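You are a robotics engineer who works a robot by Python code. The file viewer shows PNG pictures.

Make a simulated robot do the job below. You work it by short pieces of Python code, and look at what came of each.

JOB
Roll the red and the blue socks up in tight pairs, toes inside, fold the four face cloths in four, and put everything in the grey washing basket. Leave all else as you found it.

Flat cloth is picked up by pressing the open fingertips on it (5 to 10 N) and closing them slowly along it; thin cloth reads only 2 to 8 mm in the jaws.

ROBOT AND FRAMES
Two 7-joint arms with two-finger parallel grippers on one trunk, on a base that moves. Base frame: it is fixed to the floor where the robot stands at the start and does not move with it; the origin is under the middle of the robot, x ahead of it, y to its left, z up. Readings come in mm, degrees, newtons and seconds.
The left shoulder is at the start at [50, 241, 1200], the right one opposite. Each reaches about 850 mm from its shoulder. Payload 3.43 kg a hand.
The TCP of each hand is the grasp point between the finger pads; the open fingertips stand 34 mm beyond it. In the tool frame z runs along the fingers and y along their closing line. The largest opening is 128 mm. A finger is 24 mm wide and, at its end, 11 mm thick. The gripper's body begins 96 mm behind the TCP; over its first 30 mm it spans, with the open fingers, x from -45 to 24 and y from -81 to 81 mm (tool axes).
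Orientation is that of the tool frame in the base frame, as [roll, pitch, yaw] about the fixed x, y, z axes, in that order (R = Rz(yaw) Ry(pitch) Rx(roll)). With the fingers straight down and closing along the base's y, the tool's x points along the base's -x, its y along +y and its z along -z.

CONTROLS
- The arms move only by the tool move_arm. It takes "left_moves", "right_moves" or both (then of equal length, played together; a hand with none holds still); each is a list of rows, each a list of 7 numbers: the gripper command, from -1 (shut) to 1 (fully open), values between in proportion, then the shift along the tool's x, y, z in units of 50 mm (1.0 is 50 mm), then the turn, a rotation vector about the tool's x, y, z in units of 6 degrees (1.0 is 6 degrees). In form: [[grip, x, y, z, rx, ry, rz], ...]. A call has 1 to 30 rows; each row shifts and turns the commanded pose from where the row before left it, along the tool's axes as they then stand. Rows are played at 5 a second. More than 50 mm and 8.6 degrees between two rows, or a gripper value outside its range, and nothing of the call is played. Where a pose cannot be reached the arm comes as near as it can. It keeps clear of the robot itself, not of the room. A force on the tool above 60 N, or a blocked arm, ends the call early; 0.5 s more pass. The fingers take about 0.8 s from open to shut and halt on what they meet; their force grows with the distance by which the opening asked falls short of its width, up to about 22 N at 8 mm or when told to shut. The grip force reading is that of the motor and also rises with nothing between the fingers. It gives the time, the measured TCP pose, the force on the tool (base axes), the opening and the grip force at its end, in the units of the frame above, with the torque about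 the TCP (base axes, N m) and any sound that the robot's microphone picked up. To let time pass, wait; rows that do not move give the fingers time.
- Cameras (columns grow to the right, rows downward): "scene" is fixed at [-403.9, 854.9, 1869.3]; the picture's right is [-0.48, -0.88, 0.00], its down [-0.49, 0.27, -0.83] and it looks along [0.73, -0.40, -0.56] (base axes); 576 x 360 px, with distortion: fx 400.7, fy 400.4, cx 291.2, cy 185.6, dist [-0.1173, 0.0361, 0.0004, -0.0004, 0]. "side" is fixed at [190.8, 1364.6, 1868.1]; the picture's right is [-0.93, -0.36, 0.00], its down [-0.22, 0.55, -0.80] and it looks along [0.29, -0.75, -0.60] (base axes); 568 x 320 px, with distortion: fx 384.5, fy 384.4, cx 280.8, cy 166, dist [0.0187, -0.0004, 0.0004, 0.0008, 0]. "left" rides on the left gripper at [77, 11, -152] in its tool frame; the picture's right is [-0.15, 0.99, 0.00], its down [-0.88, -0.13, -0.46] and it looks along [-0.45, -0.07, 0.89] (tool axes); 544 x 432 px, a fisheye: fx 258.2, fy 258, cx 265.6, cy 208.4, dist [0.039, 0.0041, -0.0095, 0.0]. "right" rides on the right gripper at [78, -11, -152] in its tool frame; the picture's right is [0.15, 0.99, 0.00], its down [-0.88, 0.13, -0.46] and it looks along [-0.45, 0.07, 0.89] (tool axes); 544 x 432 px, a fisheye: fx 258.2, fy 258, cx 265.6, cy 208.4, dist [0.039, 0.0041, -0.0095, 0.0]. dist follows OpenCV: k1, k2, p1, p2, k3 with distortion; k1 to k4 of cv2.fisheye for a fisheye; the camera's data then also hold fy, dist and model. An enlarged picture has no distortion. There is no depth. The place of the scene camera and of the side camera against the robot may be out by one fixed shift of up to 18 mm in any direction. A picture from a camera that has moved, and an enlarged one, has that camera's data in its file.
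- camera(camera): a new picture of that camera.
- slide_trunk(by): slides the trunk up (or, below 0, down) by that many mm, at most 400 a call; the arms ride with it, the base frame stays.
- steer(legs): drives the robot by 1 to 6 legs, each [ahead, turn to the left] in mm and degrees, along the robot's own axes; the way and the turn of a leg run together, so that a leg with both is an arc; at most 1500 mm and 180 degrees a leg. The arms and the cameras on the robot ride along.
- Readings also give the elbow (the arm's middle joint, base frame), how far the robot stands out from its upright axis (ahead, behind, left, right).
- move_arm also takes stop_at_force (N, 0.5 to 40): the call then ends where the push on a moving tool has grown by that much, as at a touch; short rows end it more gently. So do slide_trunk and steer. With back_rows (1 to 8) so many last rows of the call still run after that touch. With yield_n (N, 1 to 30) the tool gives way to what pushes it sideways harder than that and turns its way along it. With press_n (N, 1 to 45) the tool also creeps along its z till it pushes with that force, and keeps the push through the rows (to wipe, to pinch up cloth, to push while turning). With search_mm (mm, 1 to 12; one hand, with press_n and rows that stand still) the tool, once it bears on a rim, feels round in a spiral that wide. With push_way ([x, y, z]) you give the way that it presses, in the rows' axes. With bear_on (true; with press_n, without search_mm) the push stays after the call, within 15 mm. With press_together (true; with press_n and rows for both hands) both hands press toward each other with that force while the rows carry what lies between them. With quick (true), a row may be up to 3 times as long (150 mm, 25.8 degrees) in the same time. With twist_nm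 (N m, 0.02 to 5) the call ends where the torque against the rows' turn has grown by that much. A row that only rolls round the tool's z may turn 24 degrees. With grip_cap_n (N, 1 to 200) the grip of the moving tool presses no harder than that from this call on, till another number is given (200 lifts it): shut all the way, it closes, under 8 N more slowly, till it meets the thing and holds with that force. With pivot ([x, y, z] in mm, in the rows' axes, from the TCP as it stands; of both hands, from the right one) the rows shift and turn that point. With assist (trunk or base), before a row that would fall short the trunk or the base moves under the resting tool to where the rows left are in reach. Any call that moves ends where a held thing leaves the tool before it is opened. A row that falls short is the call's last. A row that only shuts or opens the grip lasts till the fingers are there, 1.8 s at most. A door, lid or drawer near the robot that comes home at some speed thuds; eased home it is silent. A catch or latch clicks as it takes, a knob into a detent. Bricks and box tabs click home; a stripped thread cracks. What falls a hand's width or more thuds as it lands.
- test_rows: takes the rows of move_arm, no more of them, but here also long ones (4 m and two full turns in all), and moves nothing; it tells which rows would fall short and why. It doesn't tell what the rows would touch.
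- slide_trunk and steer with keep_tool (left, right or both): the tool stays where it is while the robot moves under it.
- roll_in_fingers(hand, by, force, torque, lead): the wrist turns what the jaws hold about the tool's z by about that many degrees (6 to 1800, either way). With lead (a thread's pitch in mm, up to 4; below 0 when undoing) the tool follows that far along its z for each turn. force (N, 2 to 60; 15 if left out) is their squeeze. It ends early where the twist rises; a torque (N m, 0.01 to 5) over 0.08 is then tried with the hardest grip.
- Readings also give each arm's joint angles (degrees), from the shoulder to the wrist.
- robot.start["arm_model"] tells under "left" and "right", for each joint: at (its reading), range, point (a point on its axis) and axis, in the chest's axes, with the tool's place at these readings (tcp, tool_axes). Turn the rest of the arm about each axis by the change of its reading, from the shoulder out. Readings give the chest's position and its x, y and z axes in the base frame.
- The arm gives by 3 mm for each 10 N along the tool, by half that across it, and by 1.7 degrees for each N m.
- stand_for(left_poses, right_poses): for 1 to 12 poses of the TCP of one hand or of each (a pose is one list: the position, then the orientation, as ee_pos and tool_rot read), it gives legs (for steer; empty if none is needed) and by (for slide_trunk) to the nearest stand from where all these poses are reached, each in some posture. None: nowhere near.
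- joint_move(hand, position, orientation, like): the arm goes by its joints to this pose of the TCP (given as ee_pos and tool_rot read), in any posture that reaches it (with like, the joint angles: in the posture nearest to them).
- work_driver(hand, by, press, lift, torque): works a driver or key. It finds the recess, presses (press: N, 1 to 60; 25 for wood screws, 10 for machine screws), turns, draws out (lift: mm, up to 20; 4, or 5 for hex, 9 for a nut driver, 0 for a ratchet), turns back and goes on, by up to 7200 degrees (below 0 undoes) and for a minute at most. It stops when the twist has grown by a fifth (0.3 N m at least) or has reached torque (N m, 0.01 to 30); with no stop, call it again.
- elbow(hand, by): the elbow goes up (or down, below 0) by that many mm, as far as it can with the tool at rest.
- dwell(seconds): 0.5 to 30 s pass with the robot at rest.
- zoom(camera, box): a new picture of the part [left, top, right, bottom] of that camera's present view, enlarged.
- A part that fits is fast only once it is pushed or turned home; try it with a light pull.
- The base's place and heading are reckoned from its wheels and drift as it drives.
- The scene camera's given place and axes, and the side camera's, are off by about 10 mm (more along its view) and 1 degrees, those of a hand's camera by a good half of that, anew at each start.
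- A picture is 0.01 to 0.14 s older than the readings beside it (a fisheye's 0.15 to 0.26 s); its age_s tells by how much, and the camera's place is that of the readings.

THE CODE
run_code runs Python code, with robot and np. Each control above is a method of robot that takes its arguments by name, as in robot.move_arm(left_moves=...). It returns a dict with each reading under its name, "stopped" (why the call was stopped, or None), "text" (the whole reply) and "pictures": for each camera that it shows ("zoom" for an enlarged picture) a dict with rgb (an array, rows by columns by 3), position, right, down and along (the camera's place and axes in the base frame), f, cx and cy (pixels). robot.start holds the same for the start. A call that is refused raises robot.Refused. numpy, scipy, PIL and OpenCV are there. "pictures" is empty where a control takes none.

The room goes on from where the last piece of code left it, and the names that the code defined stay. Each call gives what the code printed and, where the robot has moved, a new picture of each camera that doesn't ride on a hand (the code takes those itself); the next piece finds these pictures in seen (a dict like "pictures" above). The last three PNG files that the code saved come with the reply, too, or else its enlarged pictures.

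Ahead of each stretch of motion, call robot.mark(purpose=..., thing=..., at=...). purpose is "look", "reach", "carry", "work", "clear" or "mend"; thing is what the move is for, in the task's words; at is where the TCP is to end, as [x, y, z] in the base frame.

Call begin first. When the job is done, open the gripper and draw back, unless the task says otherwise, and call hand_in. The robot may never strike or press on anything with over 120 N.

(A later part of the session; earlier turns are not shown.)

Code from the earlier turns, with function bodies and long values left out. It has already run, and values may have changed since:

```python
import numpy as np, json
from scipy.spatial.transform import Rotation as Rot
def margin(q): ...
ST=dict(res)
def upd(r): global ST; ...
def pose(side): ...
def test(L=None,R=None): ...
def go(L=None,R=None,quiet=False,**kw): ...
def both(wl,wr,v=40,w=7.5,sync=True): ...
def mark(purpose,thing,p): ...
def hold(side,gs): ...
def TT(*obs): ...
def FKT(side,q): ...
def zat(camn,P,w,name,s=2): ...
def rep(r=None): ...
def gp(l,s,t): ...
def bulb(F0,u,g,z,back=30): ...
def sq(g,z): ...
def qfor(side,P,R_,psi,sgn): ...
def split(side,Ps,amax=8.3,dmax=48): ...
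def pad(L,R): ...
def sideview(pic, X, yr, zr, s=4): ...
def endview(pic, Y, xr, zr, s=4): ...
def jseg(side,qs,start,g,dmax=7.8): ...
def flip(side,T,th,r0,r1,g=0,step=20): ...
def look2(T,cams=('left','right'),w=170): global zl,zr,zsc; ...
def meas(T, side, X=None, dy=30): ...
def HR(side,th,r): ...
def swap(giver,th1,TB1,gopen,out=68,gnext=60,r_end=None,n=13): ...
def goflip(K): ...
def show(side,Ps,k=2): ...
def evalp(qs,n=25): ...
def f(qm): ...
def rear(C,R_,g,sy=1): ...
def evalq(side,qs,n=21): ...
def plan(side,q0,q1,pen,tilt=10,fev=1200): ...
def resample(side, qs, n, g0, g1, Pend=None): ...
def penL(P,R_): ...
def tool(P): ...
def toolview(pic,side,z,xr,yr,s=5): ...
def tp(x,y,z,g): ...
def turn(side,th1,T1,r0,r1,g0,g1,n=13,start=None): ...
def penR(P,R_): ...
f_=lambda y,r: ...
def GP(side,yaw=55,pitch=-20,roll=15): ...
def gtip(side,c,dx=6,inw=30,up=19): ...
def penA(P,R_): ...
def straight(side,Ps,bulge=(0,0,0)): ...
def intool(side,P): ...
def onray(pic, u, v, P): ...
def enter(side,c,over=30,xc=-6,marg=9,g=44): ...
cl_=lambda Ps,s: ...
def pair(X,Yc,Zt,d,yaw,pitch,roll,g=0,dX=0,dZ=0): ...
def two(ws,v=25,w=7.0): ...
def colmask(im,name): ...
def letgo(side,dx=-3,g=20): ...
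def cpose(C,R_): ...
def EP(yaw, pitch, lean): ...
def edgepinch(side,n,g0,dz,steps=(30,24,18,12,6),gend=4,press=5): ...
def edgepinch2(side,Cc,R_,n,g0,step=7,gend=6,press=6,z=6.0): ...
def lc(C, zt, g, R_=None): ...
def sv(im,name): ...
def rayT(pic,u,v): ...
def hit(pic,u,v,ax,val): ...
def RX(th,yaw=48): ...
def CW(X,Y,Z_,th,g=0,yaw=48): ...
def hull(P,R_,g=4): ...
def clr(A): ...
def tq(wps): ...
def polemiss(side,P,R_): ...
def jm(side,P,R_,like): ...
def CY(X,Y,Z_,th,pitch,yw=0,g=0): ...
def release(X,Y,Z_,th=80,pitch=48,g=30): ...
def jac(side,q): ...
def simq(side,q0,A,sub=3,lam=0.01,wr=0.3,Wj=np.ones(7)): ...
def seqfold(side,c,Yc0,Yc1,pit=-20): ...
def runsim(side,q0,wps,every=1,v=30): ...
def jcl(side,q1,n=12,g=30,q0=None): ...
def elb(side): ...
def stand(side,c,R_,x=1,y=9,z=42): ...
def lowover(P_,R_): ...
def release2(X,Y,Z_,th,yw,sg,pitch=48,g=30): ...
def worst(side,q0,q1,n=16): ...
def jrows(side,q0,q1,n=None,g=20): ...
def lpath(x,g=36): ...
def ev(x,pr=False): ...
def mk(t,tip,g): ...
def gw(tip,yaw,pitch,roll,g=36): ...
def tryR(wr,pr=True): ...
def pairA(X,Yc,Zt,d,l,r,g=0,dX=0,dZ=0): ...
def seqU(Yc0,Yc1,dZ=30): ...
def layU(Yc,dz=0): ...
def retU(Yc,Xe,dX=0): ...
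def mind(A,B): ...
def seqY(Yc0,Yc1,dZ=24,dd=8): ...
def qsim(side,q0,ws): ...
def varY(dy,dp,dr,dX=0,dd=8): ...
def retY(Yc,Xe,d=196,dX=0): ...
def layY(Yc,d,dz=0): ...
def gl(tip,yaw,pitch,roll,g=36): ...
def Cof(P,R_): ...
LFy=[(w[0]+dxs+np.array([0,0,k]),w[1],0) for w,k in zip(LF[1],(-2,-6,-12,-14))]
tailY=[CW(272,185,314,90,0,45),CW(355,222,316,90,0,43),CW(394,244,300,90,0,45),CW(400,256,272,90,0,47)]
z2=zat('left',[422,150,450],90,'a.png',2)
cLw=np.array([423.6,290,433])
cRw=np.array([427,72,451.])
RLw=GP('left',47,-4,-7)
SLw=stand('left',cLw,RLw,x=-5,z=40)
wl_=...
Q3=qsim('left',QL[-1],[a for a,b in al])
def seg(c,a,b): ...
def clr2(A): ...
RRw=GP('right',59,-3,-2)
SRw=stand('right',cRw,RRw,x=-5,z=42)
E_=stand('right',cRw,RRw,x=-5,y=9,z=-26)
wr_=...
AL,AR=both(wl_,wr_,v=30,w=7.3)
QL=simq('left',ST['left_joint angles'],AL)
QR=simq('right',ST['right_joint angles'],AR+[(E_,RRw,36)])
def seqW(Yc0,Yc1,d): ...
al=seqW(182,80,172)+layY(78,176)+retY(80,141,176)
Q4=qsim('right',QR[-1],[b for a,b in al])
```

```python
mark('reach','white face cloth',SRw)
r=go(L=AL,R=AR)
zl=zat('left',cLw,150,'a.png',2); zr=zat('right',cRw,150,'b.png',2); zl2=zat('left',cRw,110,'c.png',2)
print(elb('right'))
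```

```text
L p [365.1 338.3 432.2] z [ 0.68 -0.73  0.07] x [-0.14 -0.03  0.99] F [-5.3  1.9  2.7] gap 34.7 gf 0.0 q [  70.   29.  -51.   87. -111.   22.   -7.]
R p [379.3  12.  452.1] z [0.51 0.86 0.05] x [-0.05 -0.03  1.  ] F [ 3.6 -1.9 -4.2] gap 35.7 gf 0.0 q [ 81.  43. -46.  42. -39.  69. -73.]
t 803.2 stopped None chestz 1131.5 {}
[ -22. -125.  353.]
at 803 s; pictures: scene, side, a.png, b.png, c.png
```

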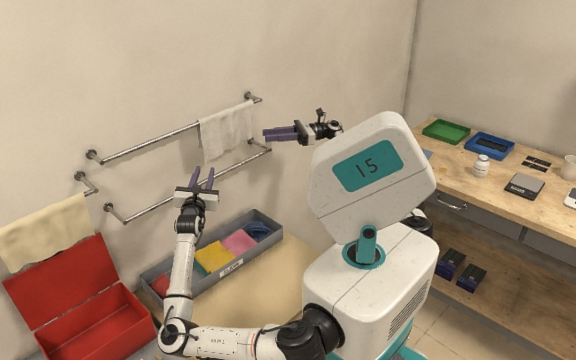

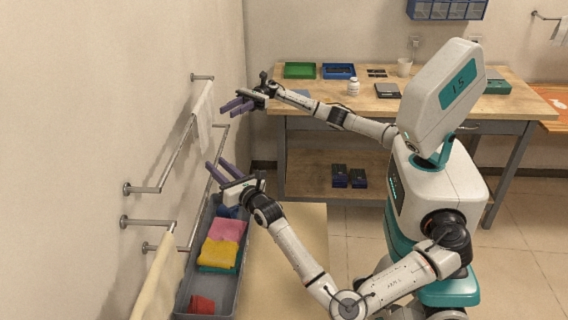

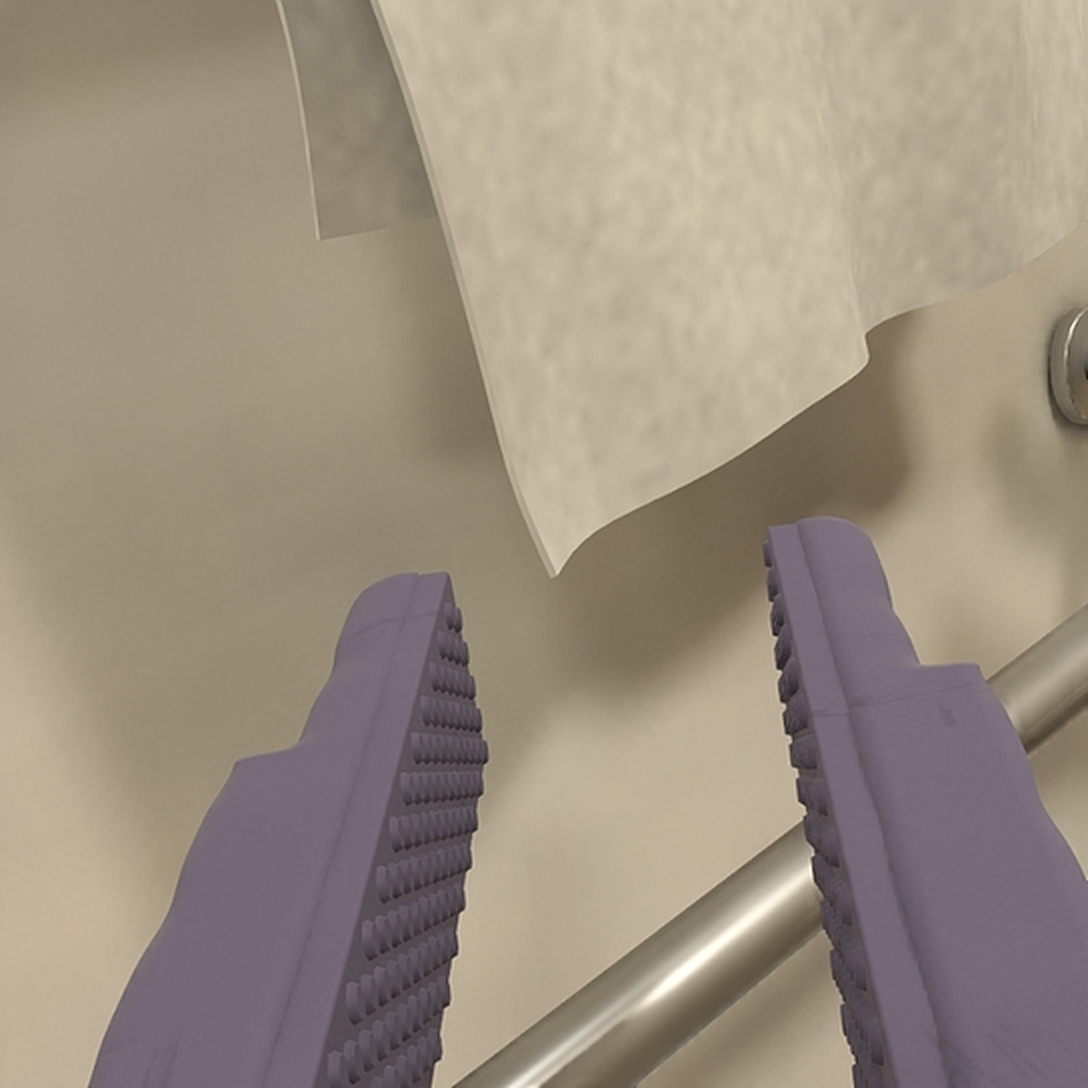

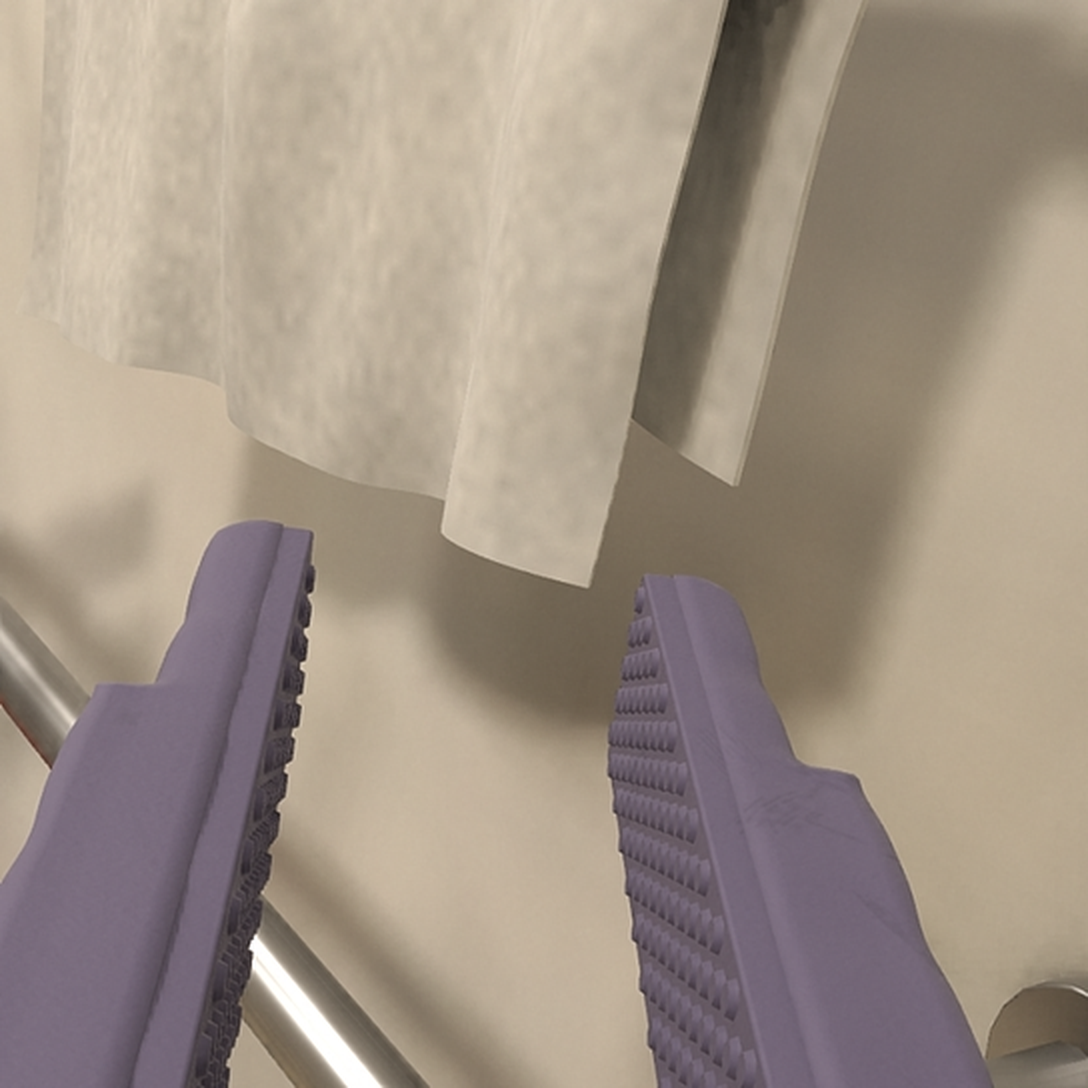

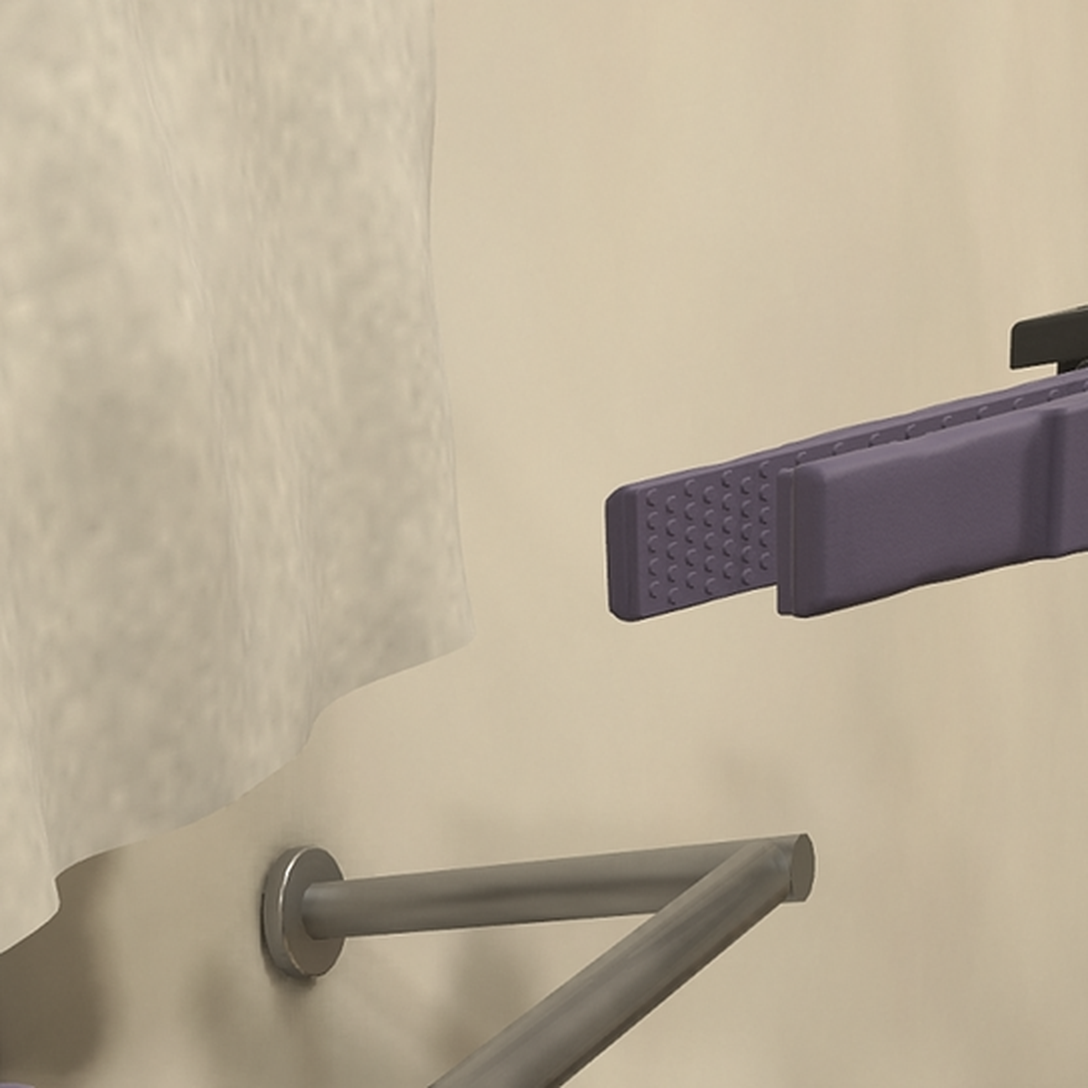

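```python
print(TT((zr,589,587),(z2,360,757)),TT((zl,555,576),(z2,434,341)),TT((zr,443,533),(zl2,470,640)))
for x_ in (440,445,450): print(hit(zr,737,486,0,x_))
c=TT((zr,589,587),(z2,360,757))[0]
for uv in ((589,587),(520,569),(470,550),(443,533)): P_=hit(zr,*uv,2,c[2]-(589-uv[0])/146*2); print(P_,intool('right',P_))
print(intool('right',hit(zr,737,486,0,445)), intool('left',TT((zl,555,576),(z2,434,341))[0]))
```

```text
(array([431.2,  65.7, 452.4]), [1.2, 1.2]) (array([423.8, 290.5, 433.1]), [0.4, 0.4]) (array([420.7,  87.2, 450.8]), [0.6, 0.6])
[440.   51.4 470.1]
[445.   56.7 468.3]
[450.   62.  466.5]
[428.9  62.7 452.4] [-3.8 16.3 34.9]
[424.3  72.3 451.5] [-4.7  7.4 40.7]
[422.2  81.8 450.8] [-5.6  0.7 47.7]
[422.6  89.8 450.4] [-6.2 -3.1 54.8]
[11.4 33.7 38.8] [-5.7 -9.4 40.9]
at 803 s; pictures: none, as the robot has not moved
```

```python
cL=np.array([423.8,290.5,433.1]); cR=np.array([430.4,65,452.4])
EL,ER=both(enter('left',cL,25,-4,marg=11,g=36),enter('right',cR,23,-1.5,marg=7,g=36),v=18)
print(clr2(EL),clr2(ER)); t=test(L=EL,R=ER)
if 'every row' in t and min(clr2(EL)+clr2(ER))>10:
    mark('reach','white face cloth',ER[-1][0]); r=go(L=EL,R=ER)
    zl=zat('left',cL,120,'a.png',2); zr=zat('right',cR,120,'b.png',2)
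```

```text
[31, 25, 22, 23, 18] [51, 49, 48, 48, 43]
test 5 rows: every row is in reach
L p [412.1 291.1 435.1] z [ 0.68 -0.73  0.07] x [-0.14 -0.03  0.99] F [-5.4  1.7  3.4] gap 34.7 gf 0.1 q [  75.   18.  -54.   70. -102.   19.  -20.]
R p [416.1  61.  452.3] z [0.52 0.86 0.05] x [-0.05 -0.03  1.  ] F [ 3.6 -3.1 -3.6] gap 35.7 gf 0.1 q [ 85.  34. -47.  32. -41.  67. -75.]
t 804.6 stopped None chestz 1131.5 {}
at 805 s; pictures: scene, side, a.png, b.png
```

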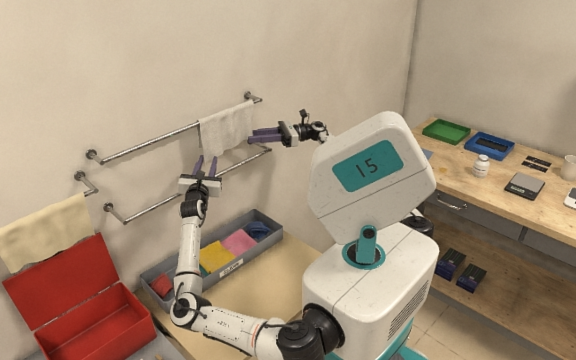

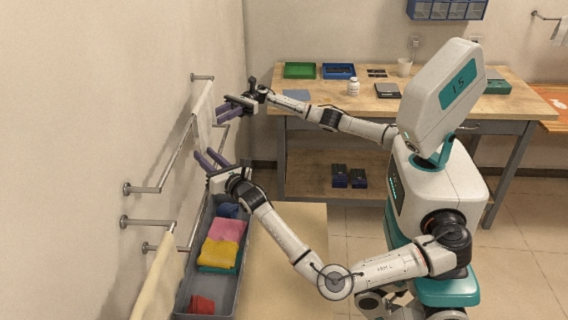

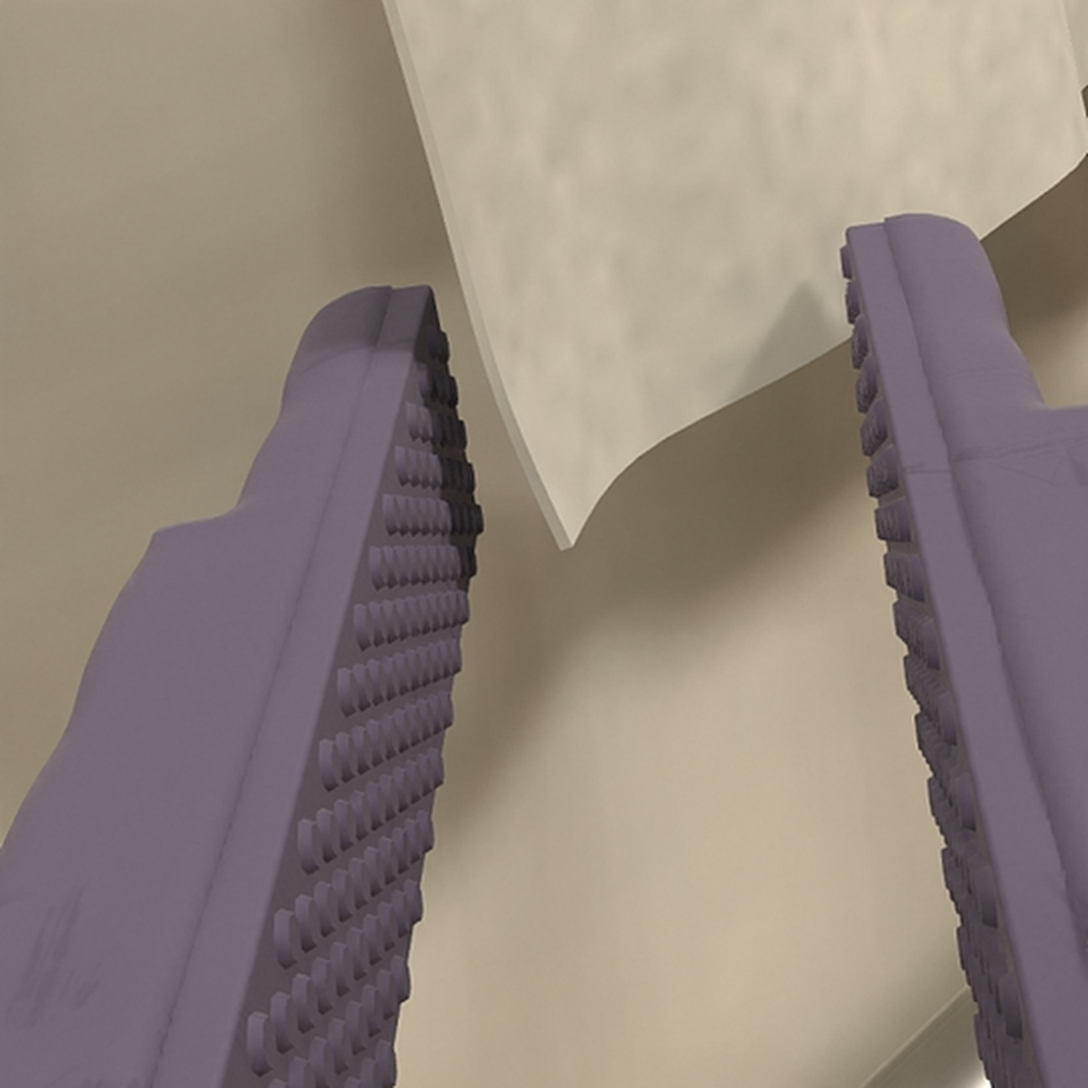

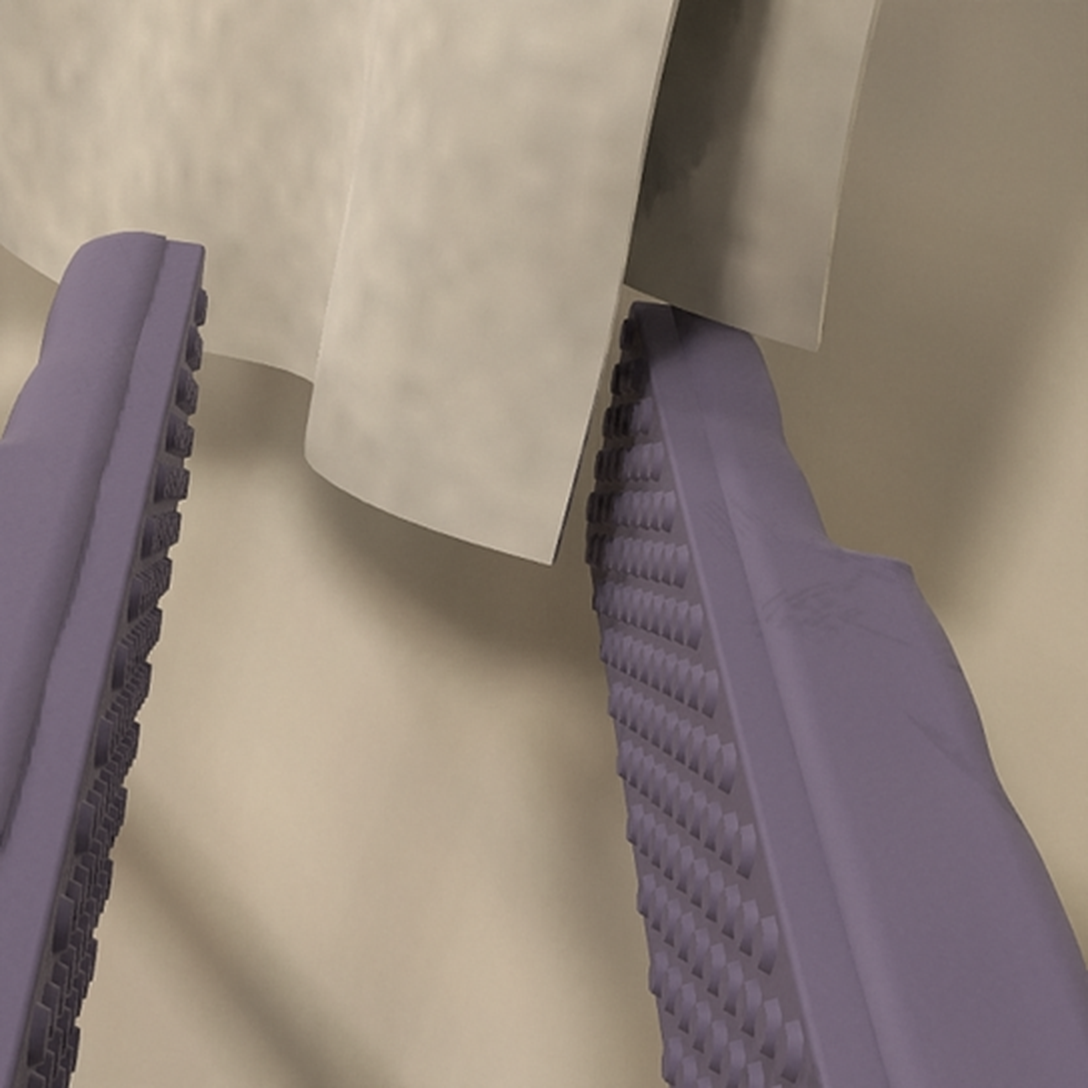

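```python
mark('reach','white face cloth',pose('right')[0])
r=go(L=hold('left',[22,0,0,0]),R=hold('right',[22,0,0,0]))
zl=zat('left',cL,120,'a.png',2); zr=zat('right',cR,120,'b.png',2)
tl=pose('left')[0]+34*pose('left')[1][:,2]; tr=pose('right')[0]+34*pose('right')[1][:,2]; print(tl,tr,np.linalg.norm(tl-tr))
```

```text
L p [412.  291.2 435.2] z [ 0.68 -0.73  0.07] x [-0.14 -0.03  0.99] F [-5.4  1.8  3.2] gap 2.0 gf 22.0 q [  75.   18.  -54.   70. -102.   19.  -20.]
R p [416.1  61.  452.5] z [0.52 0.86 0.05] x [-0.05 -0.03  1.  ] F [ 4.2 -2.6 -3.5] gap 2.4 gf 2.2 q [ 85.  34. -47.  32. -41.  67. -75.]
t 811.2 stopped None chestz 1131.5 {}
[435.27 266.48 437.6 ] [433.59  90.12 454.22] 177.14698145334359
at 811 s; pictures: scene, side, a.png, b.png
```

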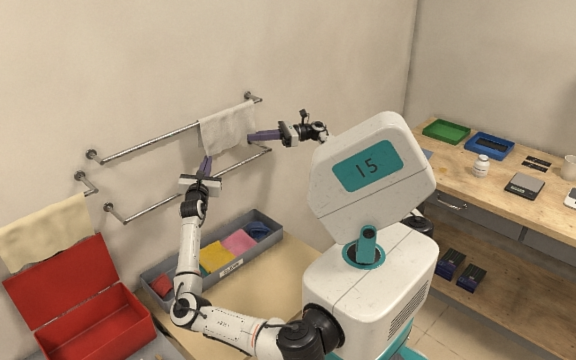

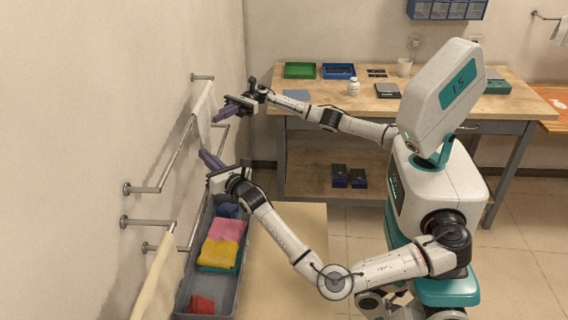

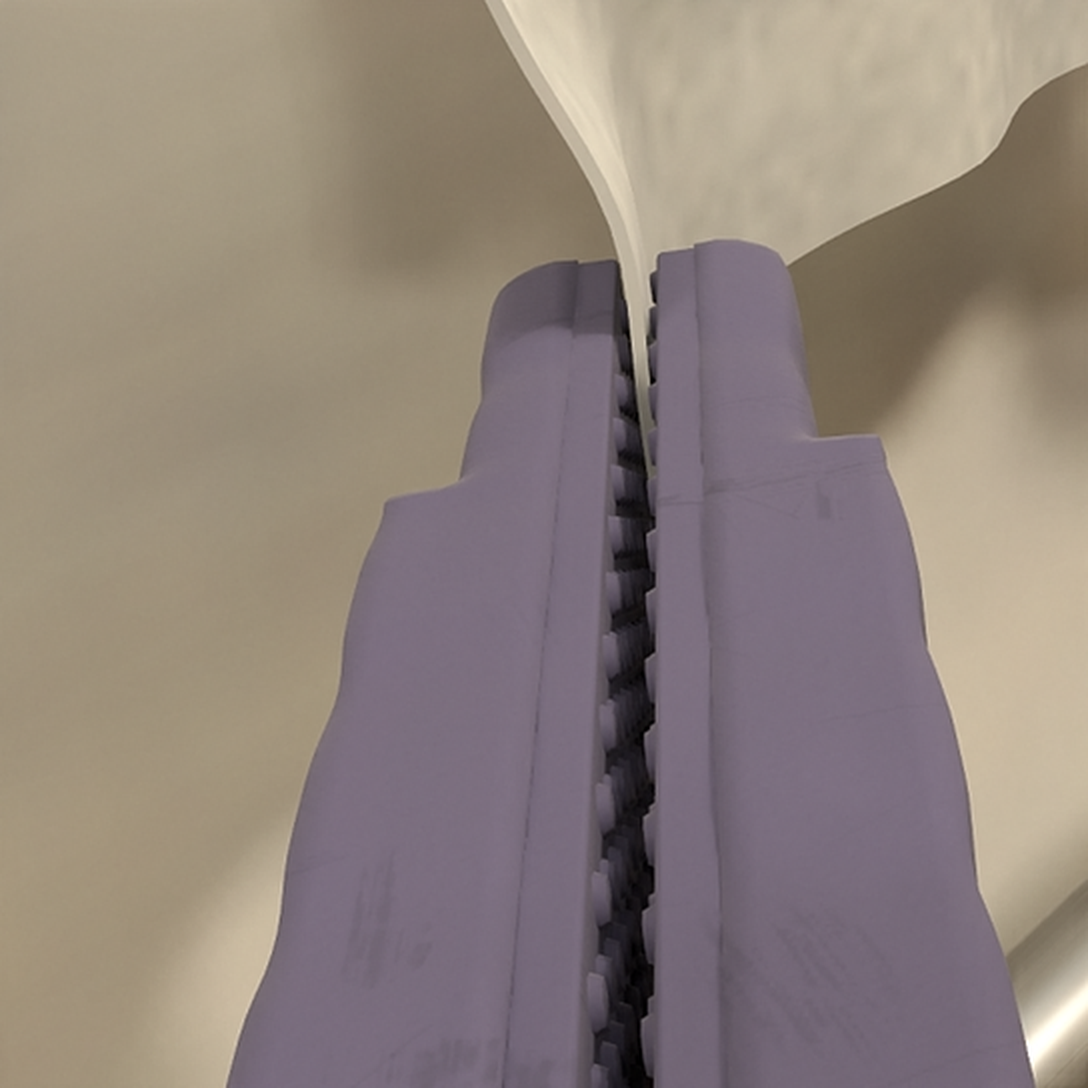

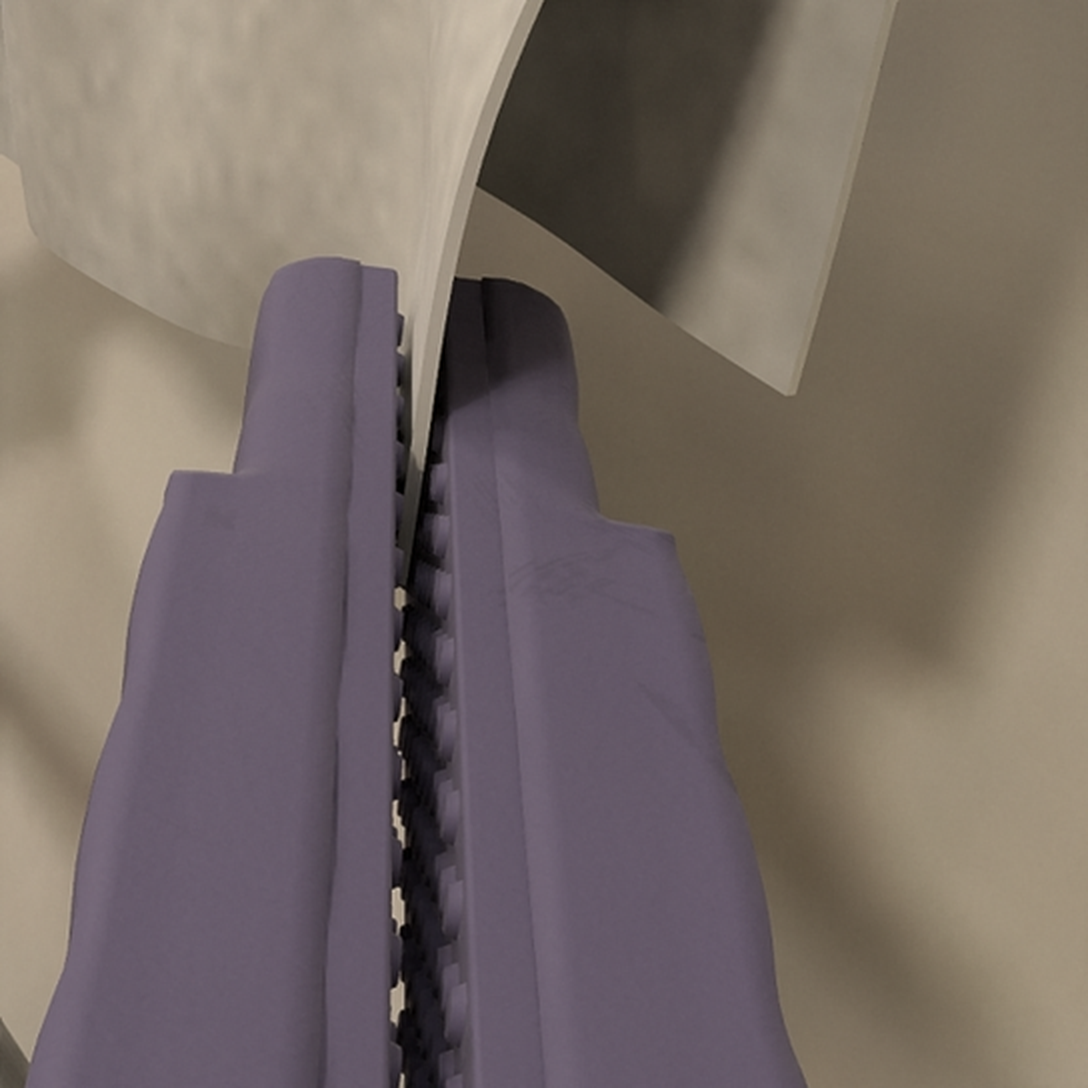

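```python
def swivel(side,q0,dz):
    q=np.array(q0,float); P0,R0,pts=FKT(side,q); z0=pts[3][2]
    for i in range(2000):
        P,R_,J=jac(side,q); n=np.linalg.svd(J)[2][-1]
        z=FKT(side,q)[2][3][2]
        if abs(z-z0-dz)<0.5: break
        zz=FKT(side,q+n*0.3)[2][3][2]; q=q+n*0.3*np.sign((zz-z)*(z0+dz-z))
        P,R_,J=jac(side,q); e=np.r_[(P0-P)/1000,Rot.from_matrix(R0@R_.T).as_rotvec()]; q=q+np.degrees(np.linalg.pinv(J)@e)
    return q
def seqW(Yc0,Yc1,d,y=80):
    return [pairA(392,Yc0,452,d,(49,-3,2),(61,-2,6),dZ=-14),pairA(330,Yc0-3,468,d+1,(55,2,40),(66,1,42),dZ=-6),pairA(255,Yc0-10,466,d+2,(63,13,84),(73,4,84)),pairA(194,Yc0-30,428,d+3,(72,24,114),(78,7,114)),
            pairA(160,Yc1+22,362,d+4,(72,26,120),(y,8,120)),pairA(142,Yc1,308,d+5,(72,27,120),(y,10,120))]
al=seqW(178,86,177)+layY(84,182)+retY(85,141,182)
sc=[lc((172,-36),-30,52),lc((188,-13),6,21)]
for dz in (0,-15,-25,-35,-45):
    q=swivel('right',ST['right_joint angles'],dz)
    Q=qsim('right',q,[b for a,b in al]); Q1=qsim('right',Q[-1],sc); Q2=qsim('right',Q1[-1],LFy+tailY)
    print(dz,q.round(),'| fold',Q[:,1].max().round(),round(min(map(margin,Q))),Q[-1].round(),'| lift',Q2[:,1].max().round(),round(min(map(margin,Q2))),Q2[-1].round())
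```

```text
0 [ 85.  34. -47.  32. -41.  67. -75.] | fold 86.0 32 [ 54.  73. -79.  78. -38.  64. -12.] | lift 83.0 0 [ 122.    8. -125.   69.  -88.   52.   64.]
-15 [ 81.  29. -26.  32. -61.  72. -71.] | fold 84.0 30 [ 29.  69. -44.  78. -52.  70.  -4.] | lift 82.0 15 [  94.   13.  -77.   69. -127.   79.   55.]
-25 [ 79.  21.   4.  32. -91.  80. -69.] | fold 41.0 1 [ 14.  39.  10.  78. -93. 100.   5.] | lift 31.0 0 [  78.    5.  -48.   69. -152.   91.   41.]
-35 [ 79.  21.   4.  32. -91.  80. -69.] | fold 41.0 1 [ 14.  39.  10.  78. -93. 100.   5.] | lift 31.0 0 [  78.    5.  -48.   69. -152.   91.   41.]
-45 [ 79.  21.   4.  32. -91.  80. -69.] | fold 41.0 1 [ 14.  39.  10.  78. -93. 100.   5.] | lift 31.0 0 [  78.    5.  -48.   69. -152.   91.   41.]
at 811 s; pictures: none, as the robot has not moved
```

```python
q=np.array(ST['right_joint angles'],float)
Q=qsim('right',q,[b for a,b in al]); Q1=qsim('right',Q[-1],sc); qs=Q1[-1]; print(qs.round())
def lift(ths,dX,pit,Ys=(22,88,145,166),Zs=(52,118,203,284)):
    return [CW(X+d,Y,Z_,th,0,p) for X,d,Y,Z_,th,p in zip((197,207,213,219),dX,Ys,Zs,ths,pit)]
for ths,dX,pit in [((22,50,78,90),(0,0,0,0),(48,48,48,47)),((22,50,78,90),(5,20,25,25),(48,48,48,47)),((14,30,55,80),(0,0,0,10),(48,48,48,47)),((10,22,45,75),(4,12,18,25),(48,48,48,47)),((35,70,88,90),(0,0,0,0),(48,48,48,47)),((22,50,78,90),(0,0,0,0),(55,60,58,52)),((22,50,78,90),(5,15,20,20),(54,58,56,50))]:
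    Q2=qsim('right',qs,lift(ths,dX,pit)+tailY); k=np.argmin([margin(x) for x in Q2]); print(ths,dX,pit,Q2[:,1].max().round(),round(margin(Q2[k])),Q2[k].round(),Q2[-1].round())
```

```text
[ 22.  63. -64.  63.  21.  64. -53.]
(22, 50, 78, 90) (0, 0, 0, 0) (48, 48, 48, 47) 83.0 6 [ 117.   77. -141.  121. -129.   12.   87.] [ 118.   10. -119.   69.  -94.   56.   64.]
(22, 50, 78, 90) (5, 20, 25, 25) (48, 48, 48, 47) 81.0 11 [ 114.   77. -136.  119. -120.   13.   78.] [ 117.   11. -116.   69.  -96.   58.   64.]
(14, 30, 55, 80) (0, 0, 0, 10) (48, 48, 48, 47) 82.0 0 [ 137.   72. -147.  120.  -81.   -3.   49.] [ 148.  -18. -147.   81.   -9.   24.   28.]
(10, 22, 45, 75) (4, 12, 18, 25) (48, 48, 48, 47) 79.0 0 [ 148.   63. -147.  128.  -41.   -7.   21.] [ 141.  -12. -147.   75.  -34.   28.   45.]
(35, 70, 88, 90) (0, 0, 0, 0) (48, 48, 48, 47) 84.0 11 [ 109.   80. -136.  119. -127.   14.   77.] [ 114.   12. -111.   69. -100.   61.   64.]
(22, 50, 78, 90) (0, 0, 0, 0) (55, 60, 58, 52) 80.0 24 [  92.   62.  -88.  120. -106.   62.   68.] [ 102.   14.  -90.   69. -116.   73.   59.]
(22, 50, 78, 90) (5, 15, 20, 20) (54, 58, 56, 50) 79.0 27 [  95.   62.  -93.  117. -108.   57.   68.] [ 104.   14.  -94.   69. -114.   71.   60.]
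at 811 s; pictures: none, as the robot has not moved
```

```python
mark('carry','white face cloth',pose('right')[0])
r=upd(robot.elbow(hand='right',by=-14)); rep(r); print(elb('right'))
q=np.array(ST['right_joint angles'],float)
Q=qsim('right',q,[b for a,b in al]); Q1=qsim('right',Q[-1],sc); Q2=qsim('right',Q1[-1],LFy+tailY)
print('fold',Q[:,1].max().round(),round(min(map(margin,Q))),Q[-1].round(),'| lift',Q2[:,1].max().round(),round(min(map(margin,Q2))),Q2[-1].round())
for y in (80,83):
    al2=seqW(178,86,177,y)+layY(84,182); Q=qsim('right',q,[b for a,b in al2]); print(y,Q[:,1].max(),np.argmax(Q[:,1]),len(Q))
S=seqW(178,86,177,81); CL,CR=two(S,v=22,w=7.0); print(len(CL),clr2(CL),clr2(CR)); test(L=CL,R=CR)
```

```text
L p [411.9 291.  435.4] z [ 0.68 -0.73  0.07] x [-0.14 -0.03  0.99] F [-5.4  1.2  3.3] gap 2.0 gf 21.6 q [  75.   18.  -54.   70. -102.   19.  -20.]
R p [415.9  60.1 452.3] z [0.52 0.86 0.05] x [-0.06 -0.03  1.  ] F [ 4.  -1.2 -3.9] gap 2.4 gf 1.7 q [ 83.  31. -35.  32. -53.  70. -73.]
t 812.2 stopped None chestz 1131.5 {}
[ 13. -74. 359.]
fold 85.0 31 [ 40.  72. -60.  78. -45.  67.  -8.] | lift 83.0 15 [ 104.   14.  -94.   69. -113.   71.   60.]
80 85.10002560399464 24 34
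83 85.07438402538628 24 34
26 [23, 27, 35, 46, 53, 62, 70, 80, 90, 98, 105, 113, 122, 132, 143, 154, 165, 173, 173, 174, 175, 177, 182, 187, 193, 197] [46, 51, 54, 58, 63, 69, 76, 84, 93, 99, 105, 112, 121, 130, 141, 152, 162, 173, 178, 183, 189, 196, 205, 216, 227, 233]
test 26 rows: every row is in reach
at 812 s; pictures: scene, side
```

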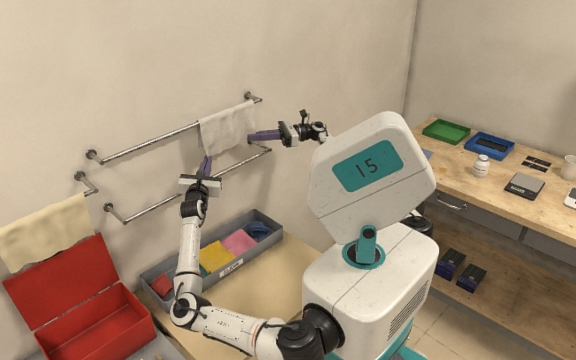

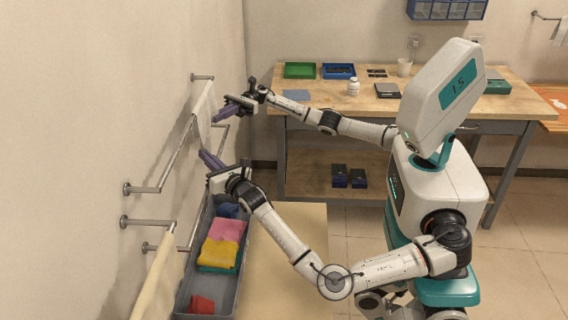

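```python
d=177
S=[pairA(392,178,452,d,(49,-3,2),(61,-2,6),dZ=-14),pairA(330,178,468,d+1,(55,2,40),(66,1,42),dZ=-6),pairA(255,176,466,d+2,(63,13,84),(73,4,84)),pairA(192,168,430,d+3,(72,24,114),(78,7,114)),
   pairA(152,138,368,d+4,(72,26,120),(81,8,120)),pairA(142,86,310,d+5,(72,27,120),(82,10,120))]
CL,CR=two(S,v=22,w=7.0)
Q=simq('right',ST['right_joint angles'],CR); QL=simq('left',ST['left_joint angles'],CL); print(len(CL),Q[:,1].max(),Q[-1].round(),min(map(margin,Q)),min(map(margin,QL))); t=test(L=CL,R=CR)
if 'every row' in t and len(CL)<=30 and Q[:,1].max()<85:
    mark('carry','white face cloth',CR[-1][0]); r=go(L=CL,R=CR)
    zc=zat('scene',[140,91,190],190,'a.png',2); z1=zat('right',[140,90,62],170,'b.png',2); z2=zat('left',[140,90,62],170,'c.png',2)
```

```text
27 80.36718131399908 [ 55.  80. -52.  78. -17.  87.  33.] 28.442882855186014 29.25208292628585
test 27 rows: every row is in reach
L p [132.6 207.3 325.6] z [ 0.27 -0.85 -0.45] x [ 0.76  0.48 -0.44] F [-2.7 -0.4  1.6] gap 2.0 gf 22.3 q [  65.   20.  -52.  114. -112.   62.  128.]
R p [137.4 -37.7 315.5] z [ 0.14  0.98 -0.17] x [ 0.85 -0.21 -0.49] F [ 3.9 -0.5 -3.5] gap 2.4 gf 2.1 q [ 53.  80. -49.  78. -17.  87.  33.]
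t 818.3 stopped None chestz 1130.9 {}
at 820 s; pictures: scene, side, a.png, b.png, c.png
```

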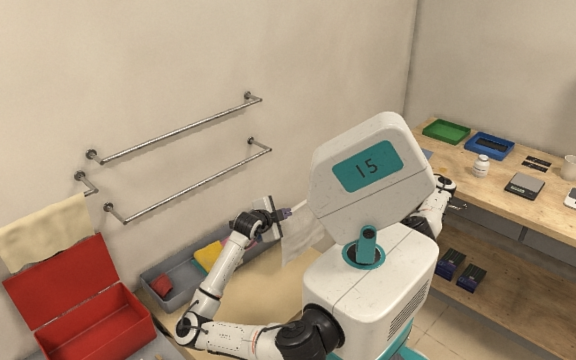

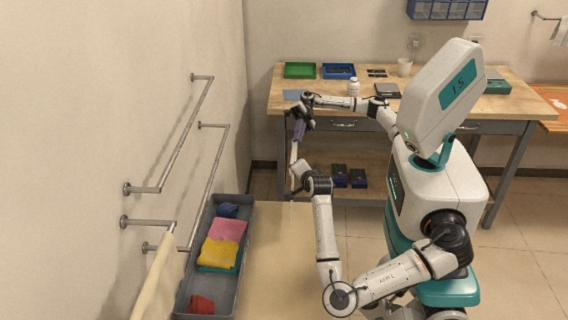

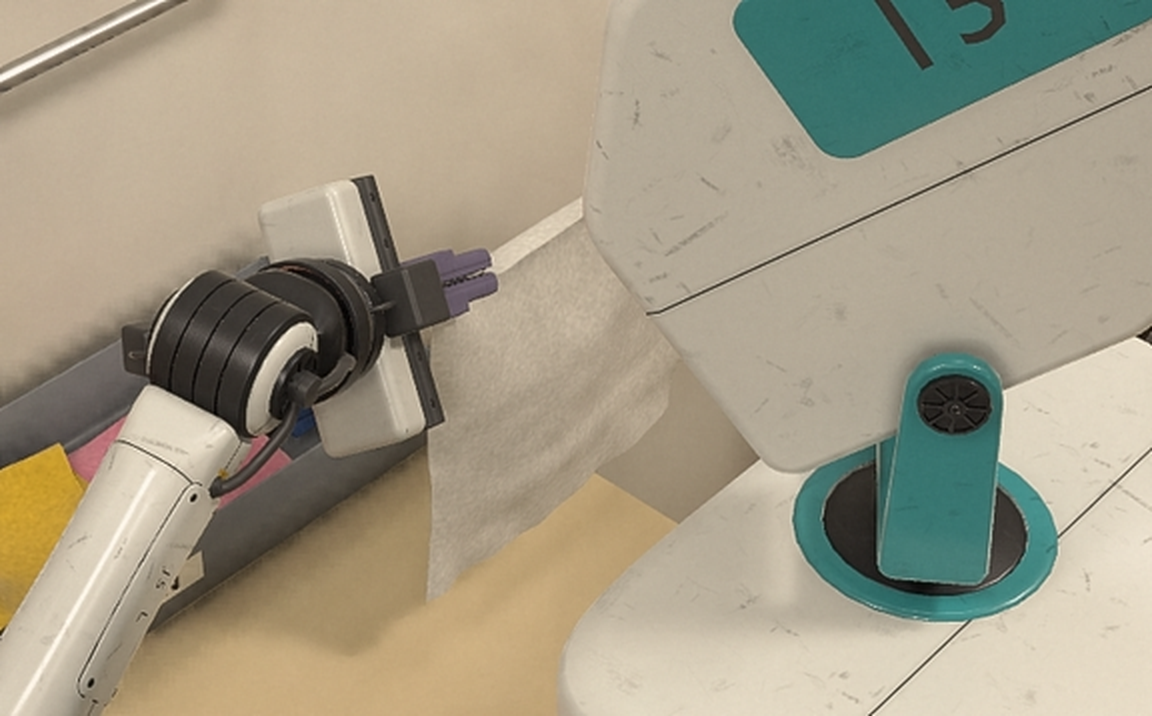

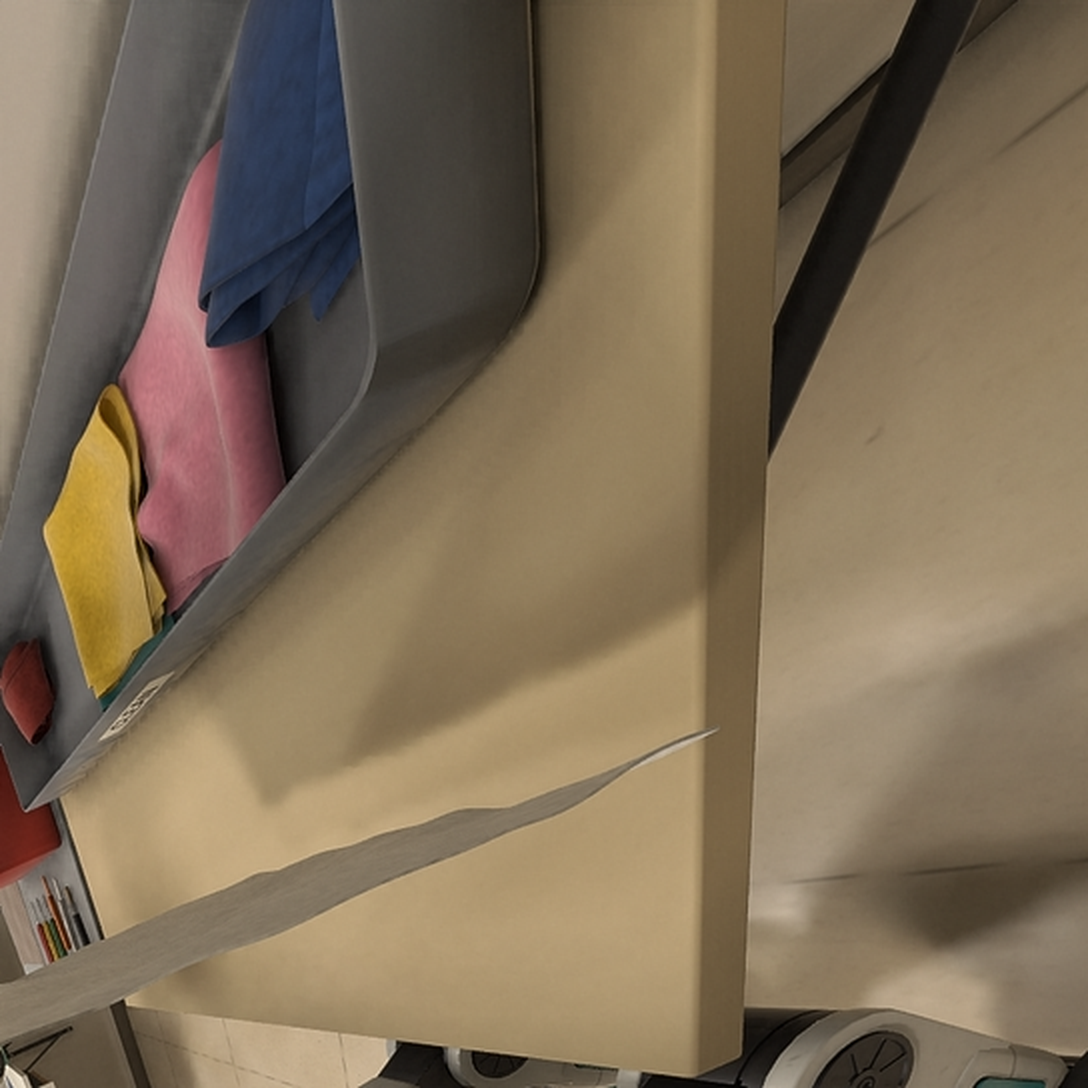

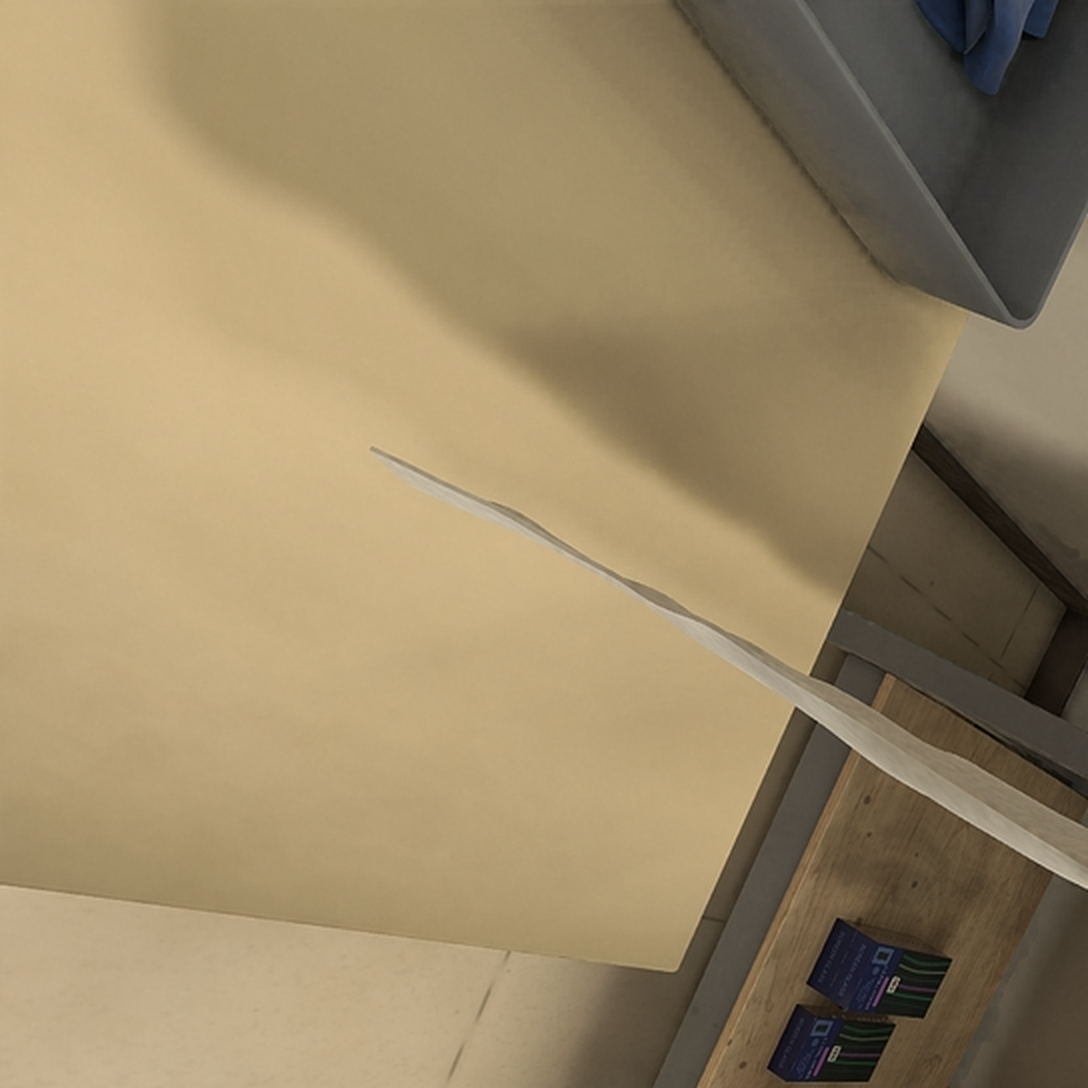

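```python
print(TT((z2,371,449),(zc,427,601)),TT((z1,718,730),(zc,667,408)))
for x_ in (150,155,160): print(hit(z2,371,449,0,x_),hit(z1,718,730,0,x_))
print(hit(z2,371,449,1,203),hit(z1,718,730,1,-33))
z4=zat('scene',[140,120,290],50,'a.png',2); z5=zat('side',[140,60,300],60,'b.png',2); z6=zat('right',[142,100,305],90,'c.png',2)
```

```text
(array([156.8, 206.6,  62.9]), [3.8, 3.8]) (array([162.6, -31.6,  55.8]), [5.9, 5.9])
[150.  591.9 781.4] [150.    2.7  -5.1]
[155.  277.5 201.7] [155.  -21.9  34.5]
[ 160.   -36.8 -377.9] [160.  -46.5  74.1]
[156.2 203.   64.3] [157.2 -33.   52.3]
at 820 s; pictures: a.png, b.png, c.png
```

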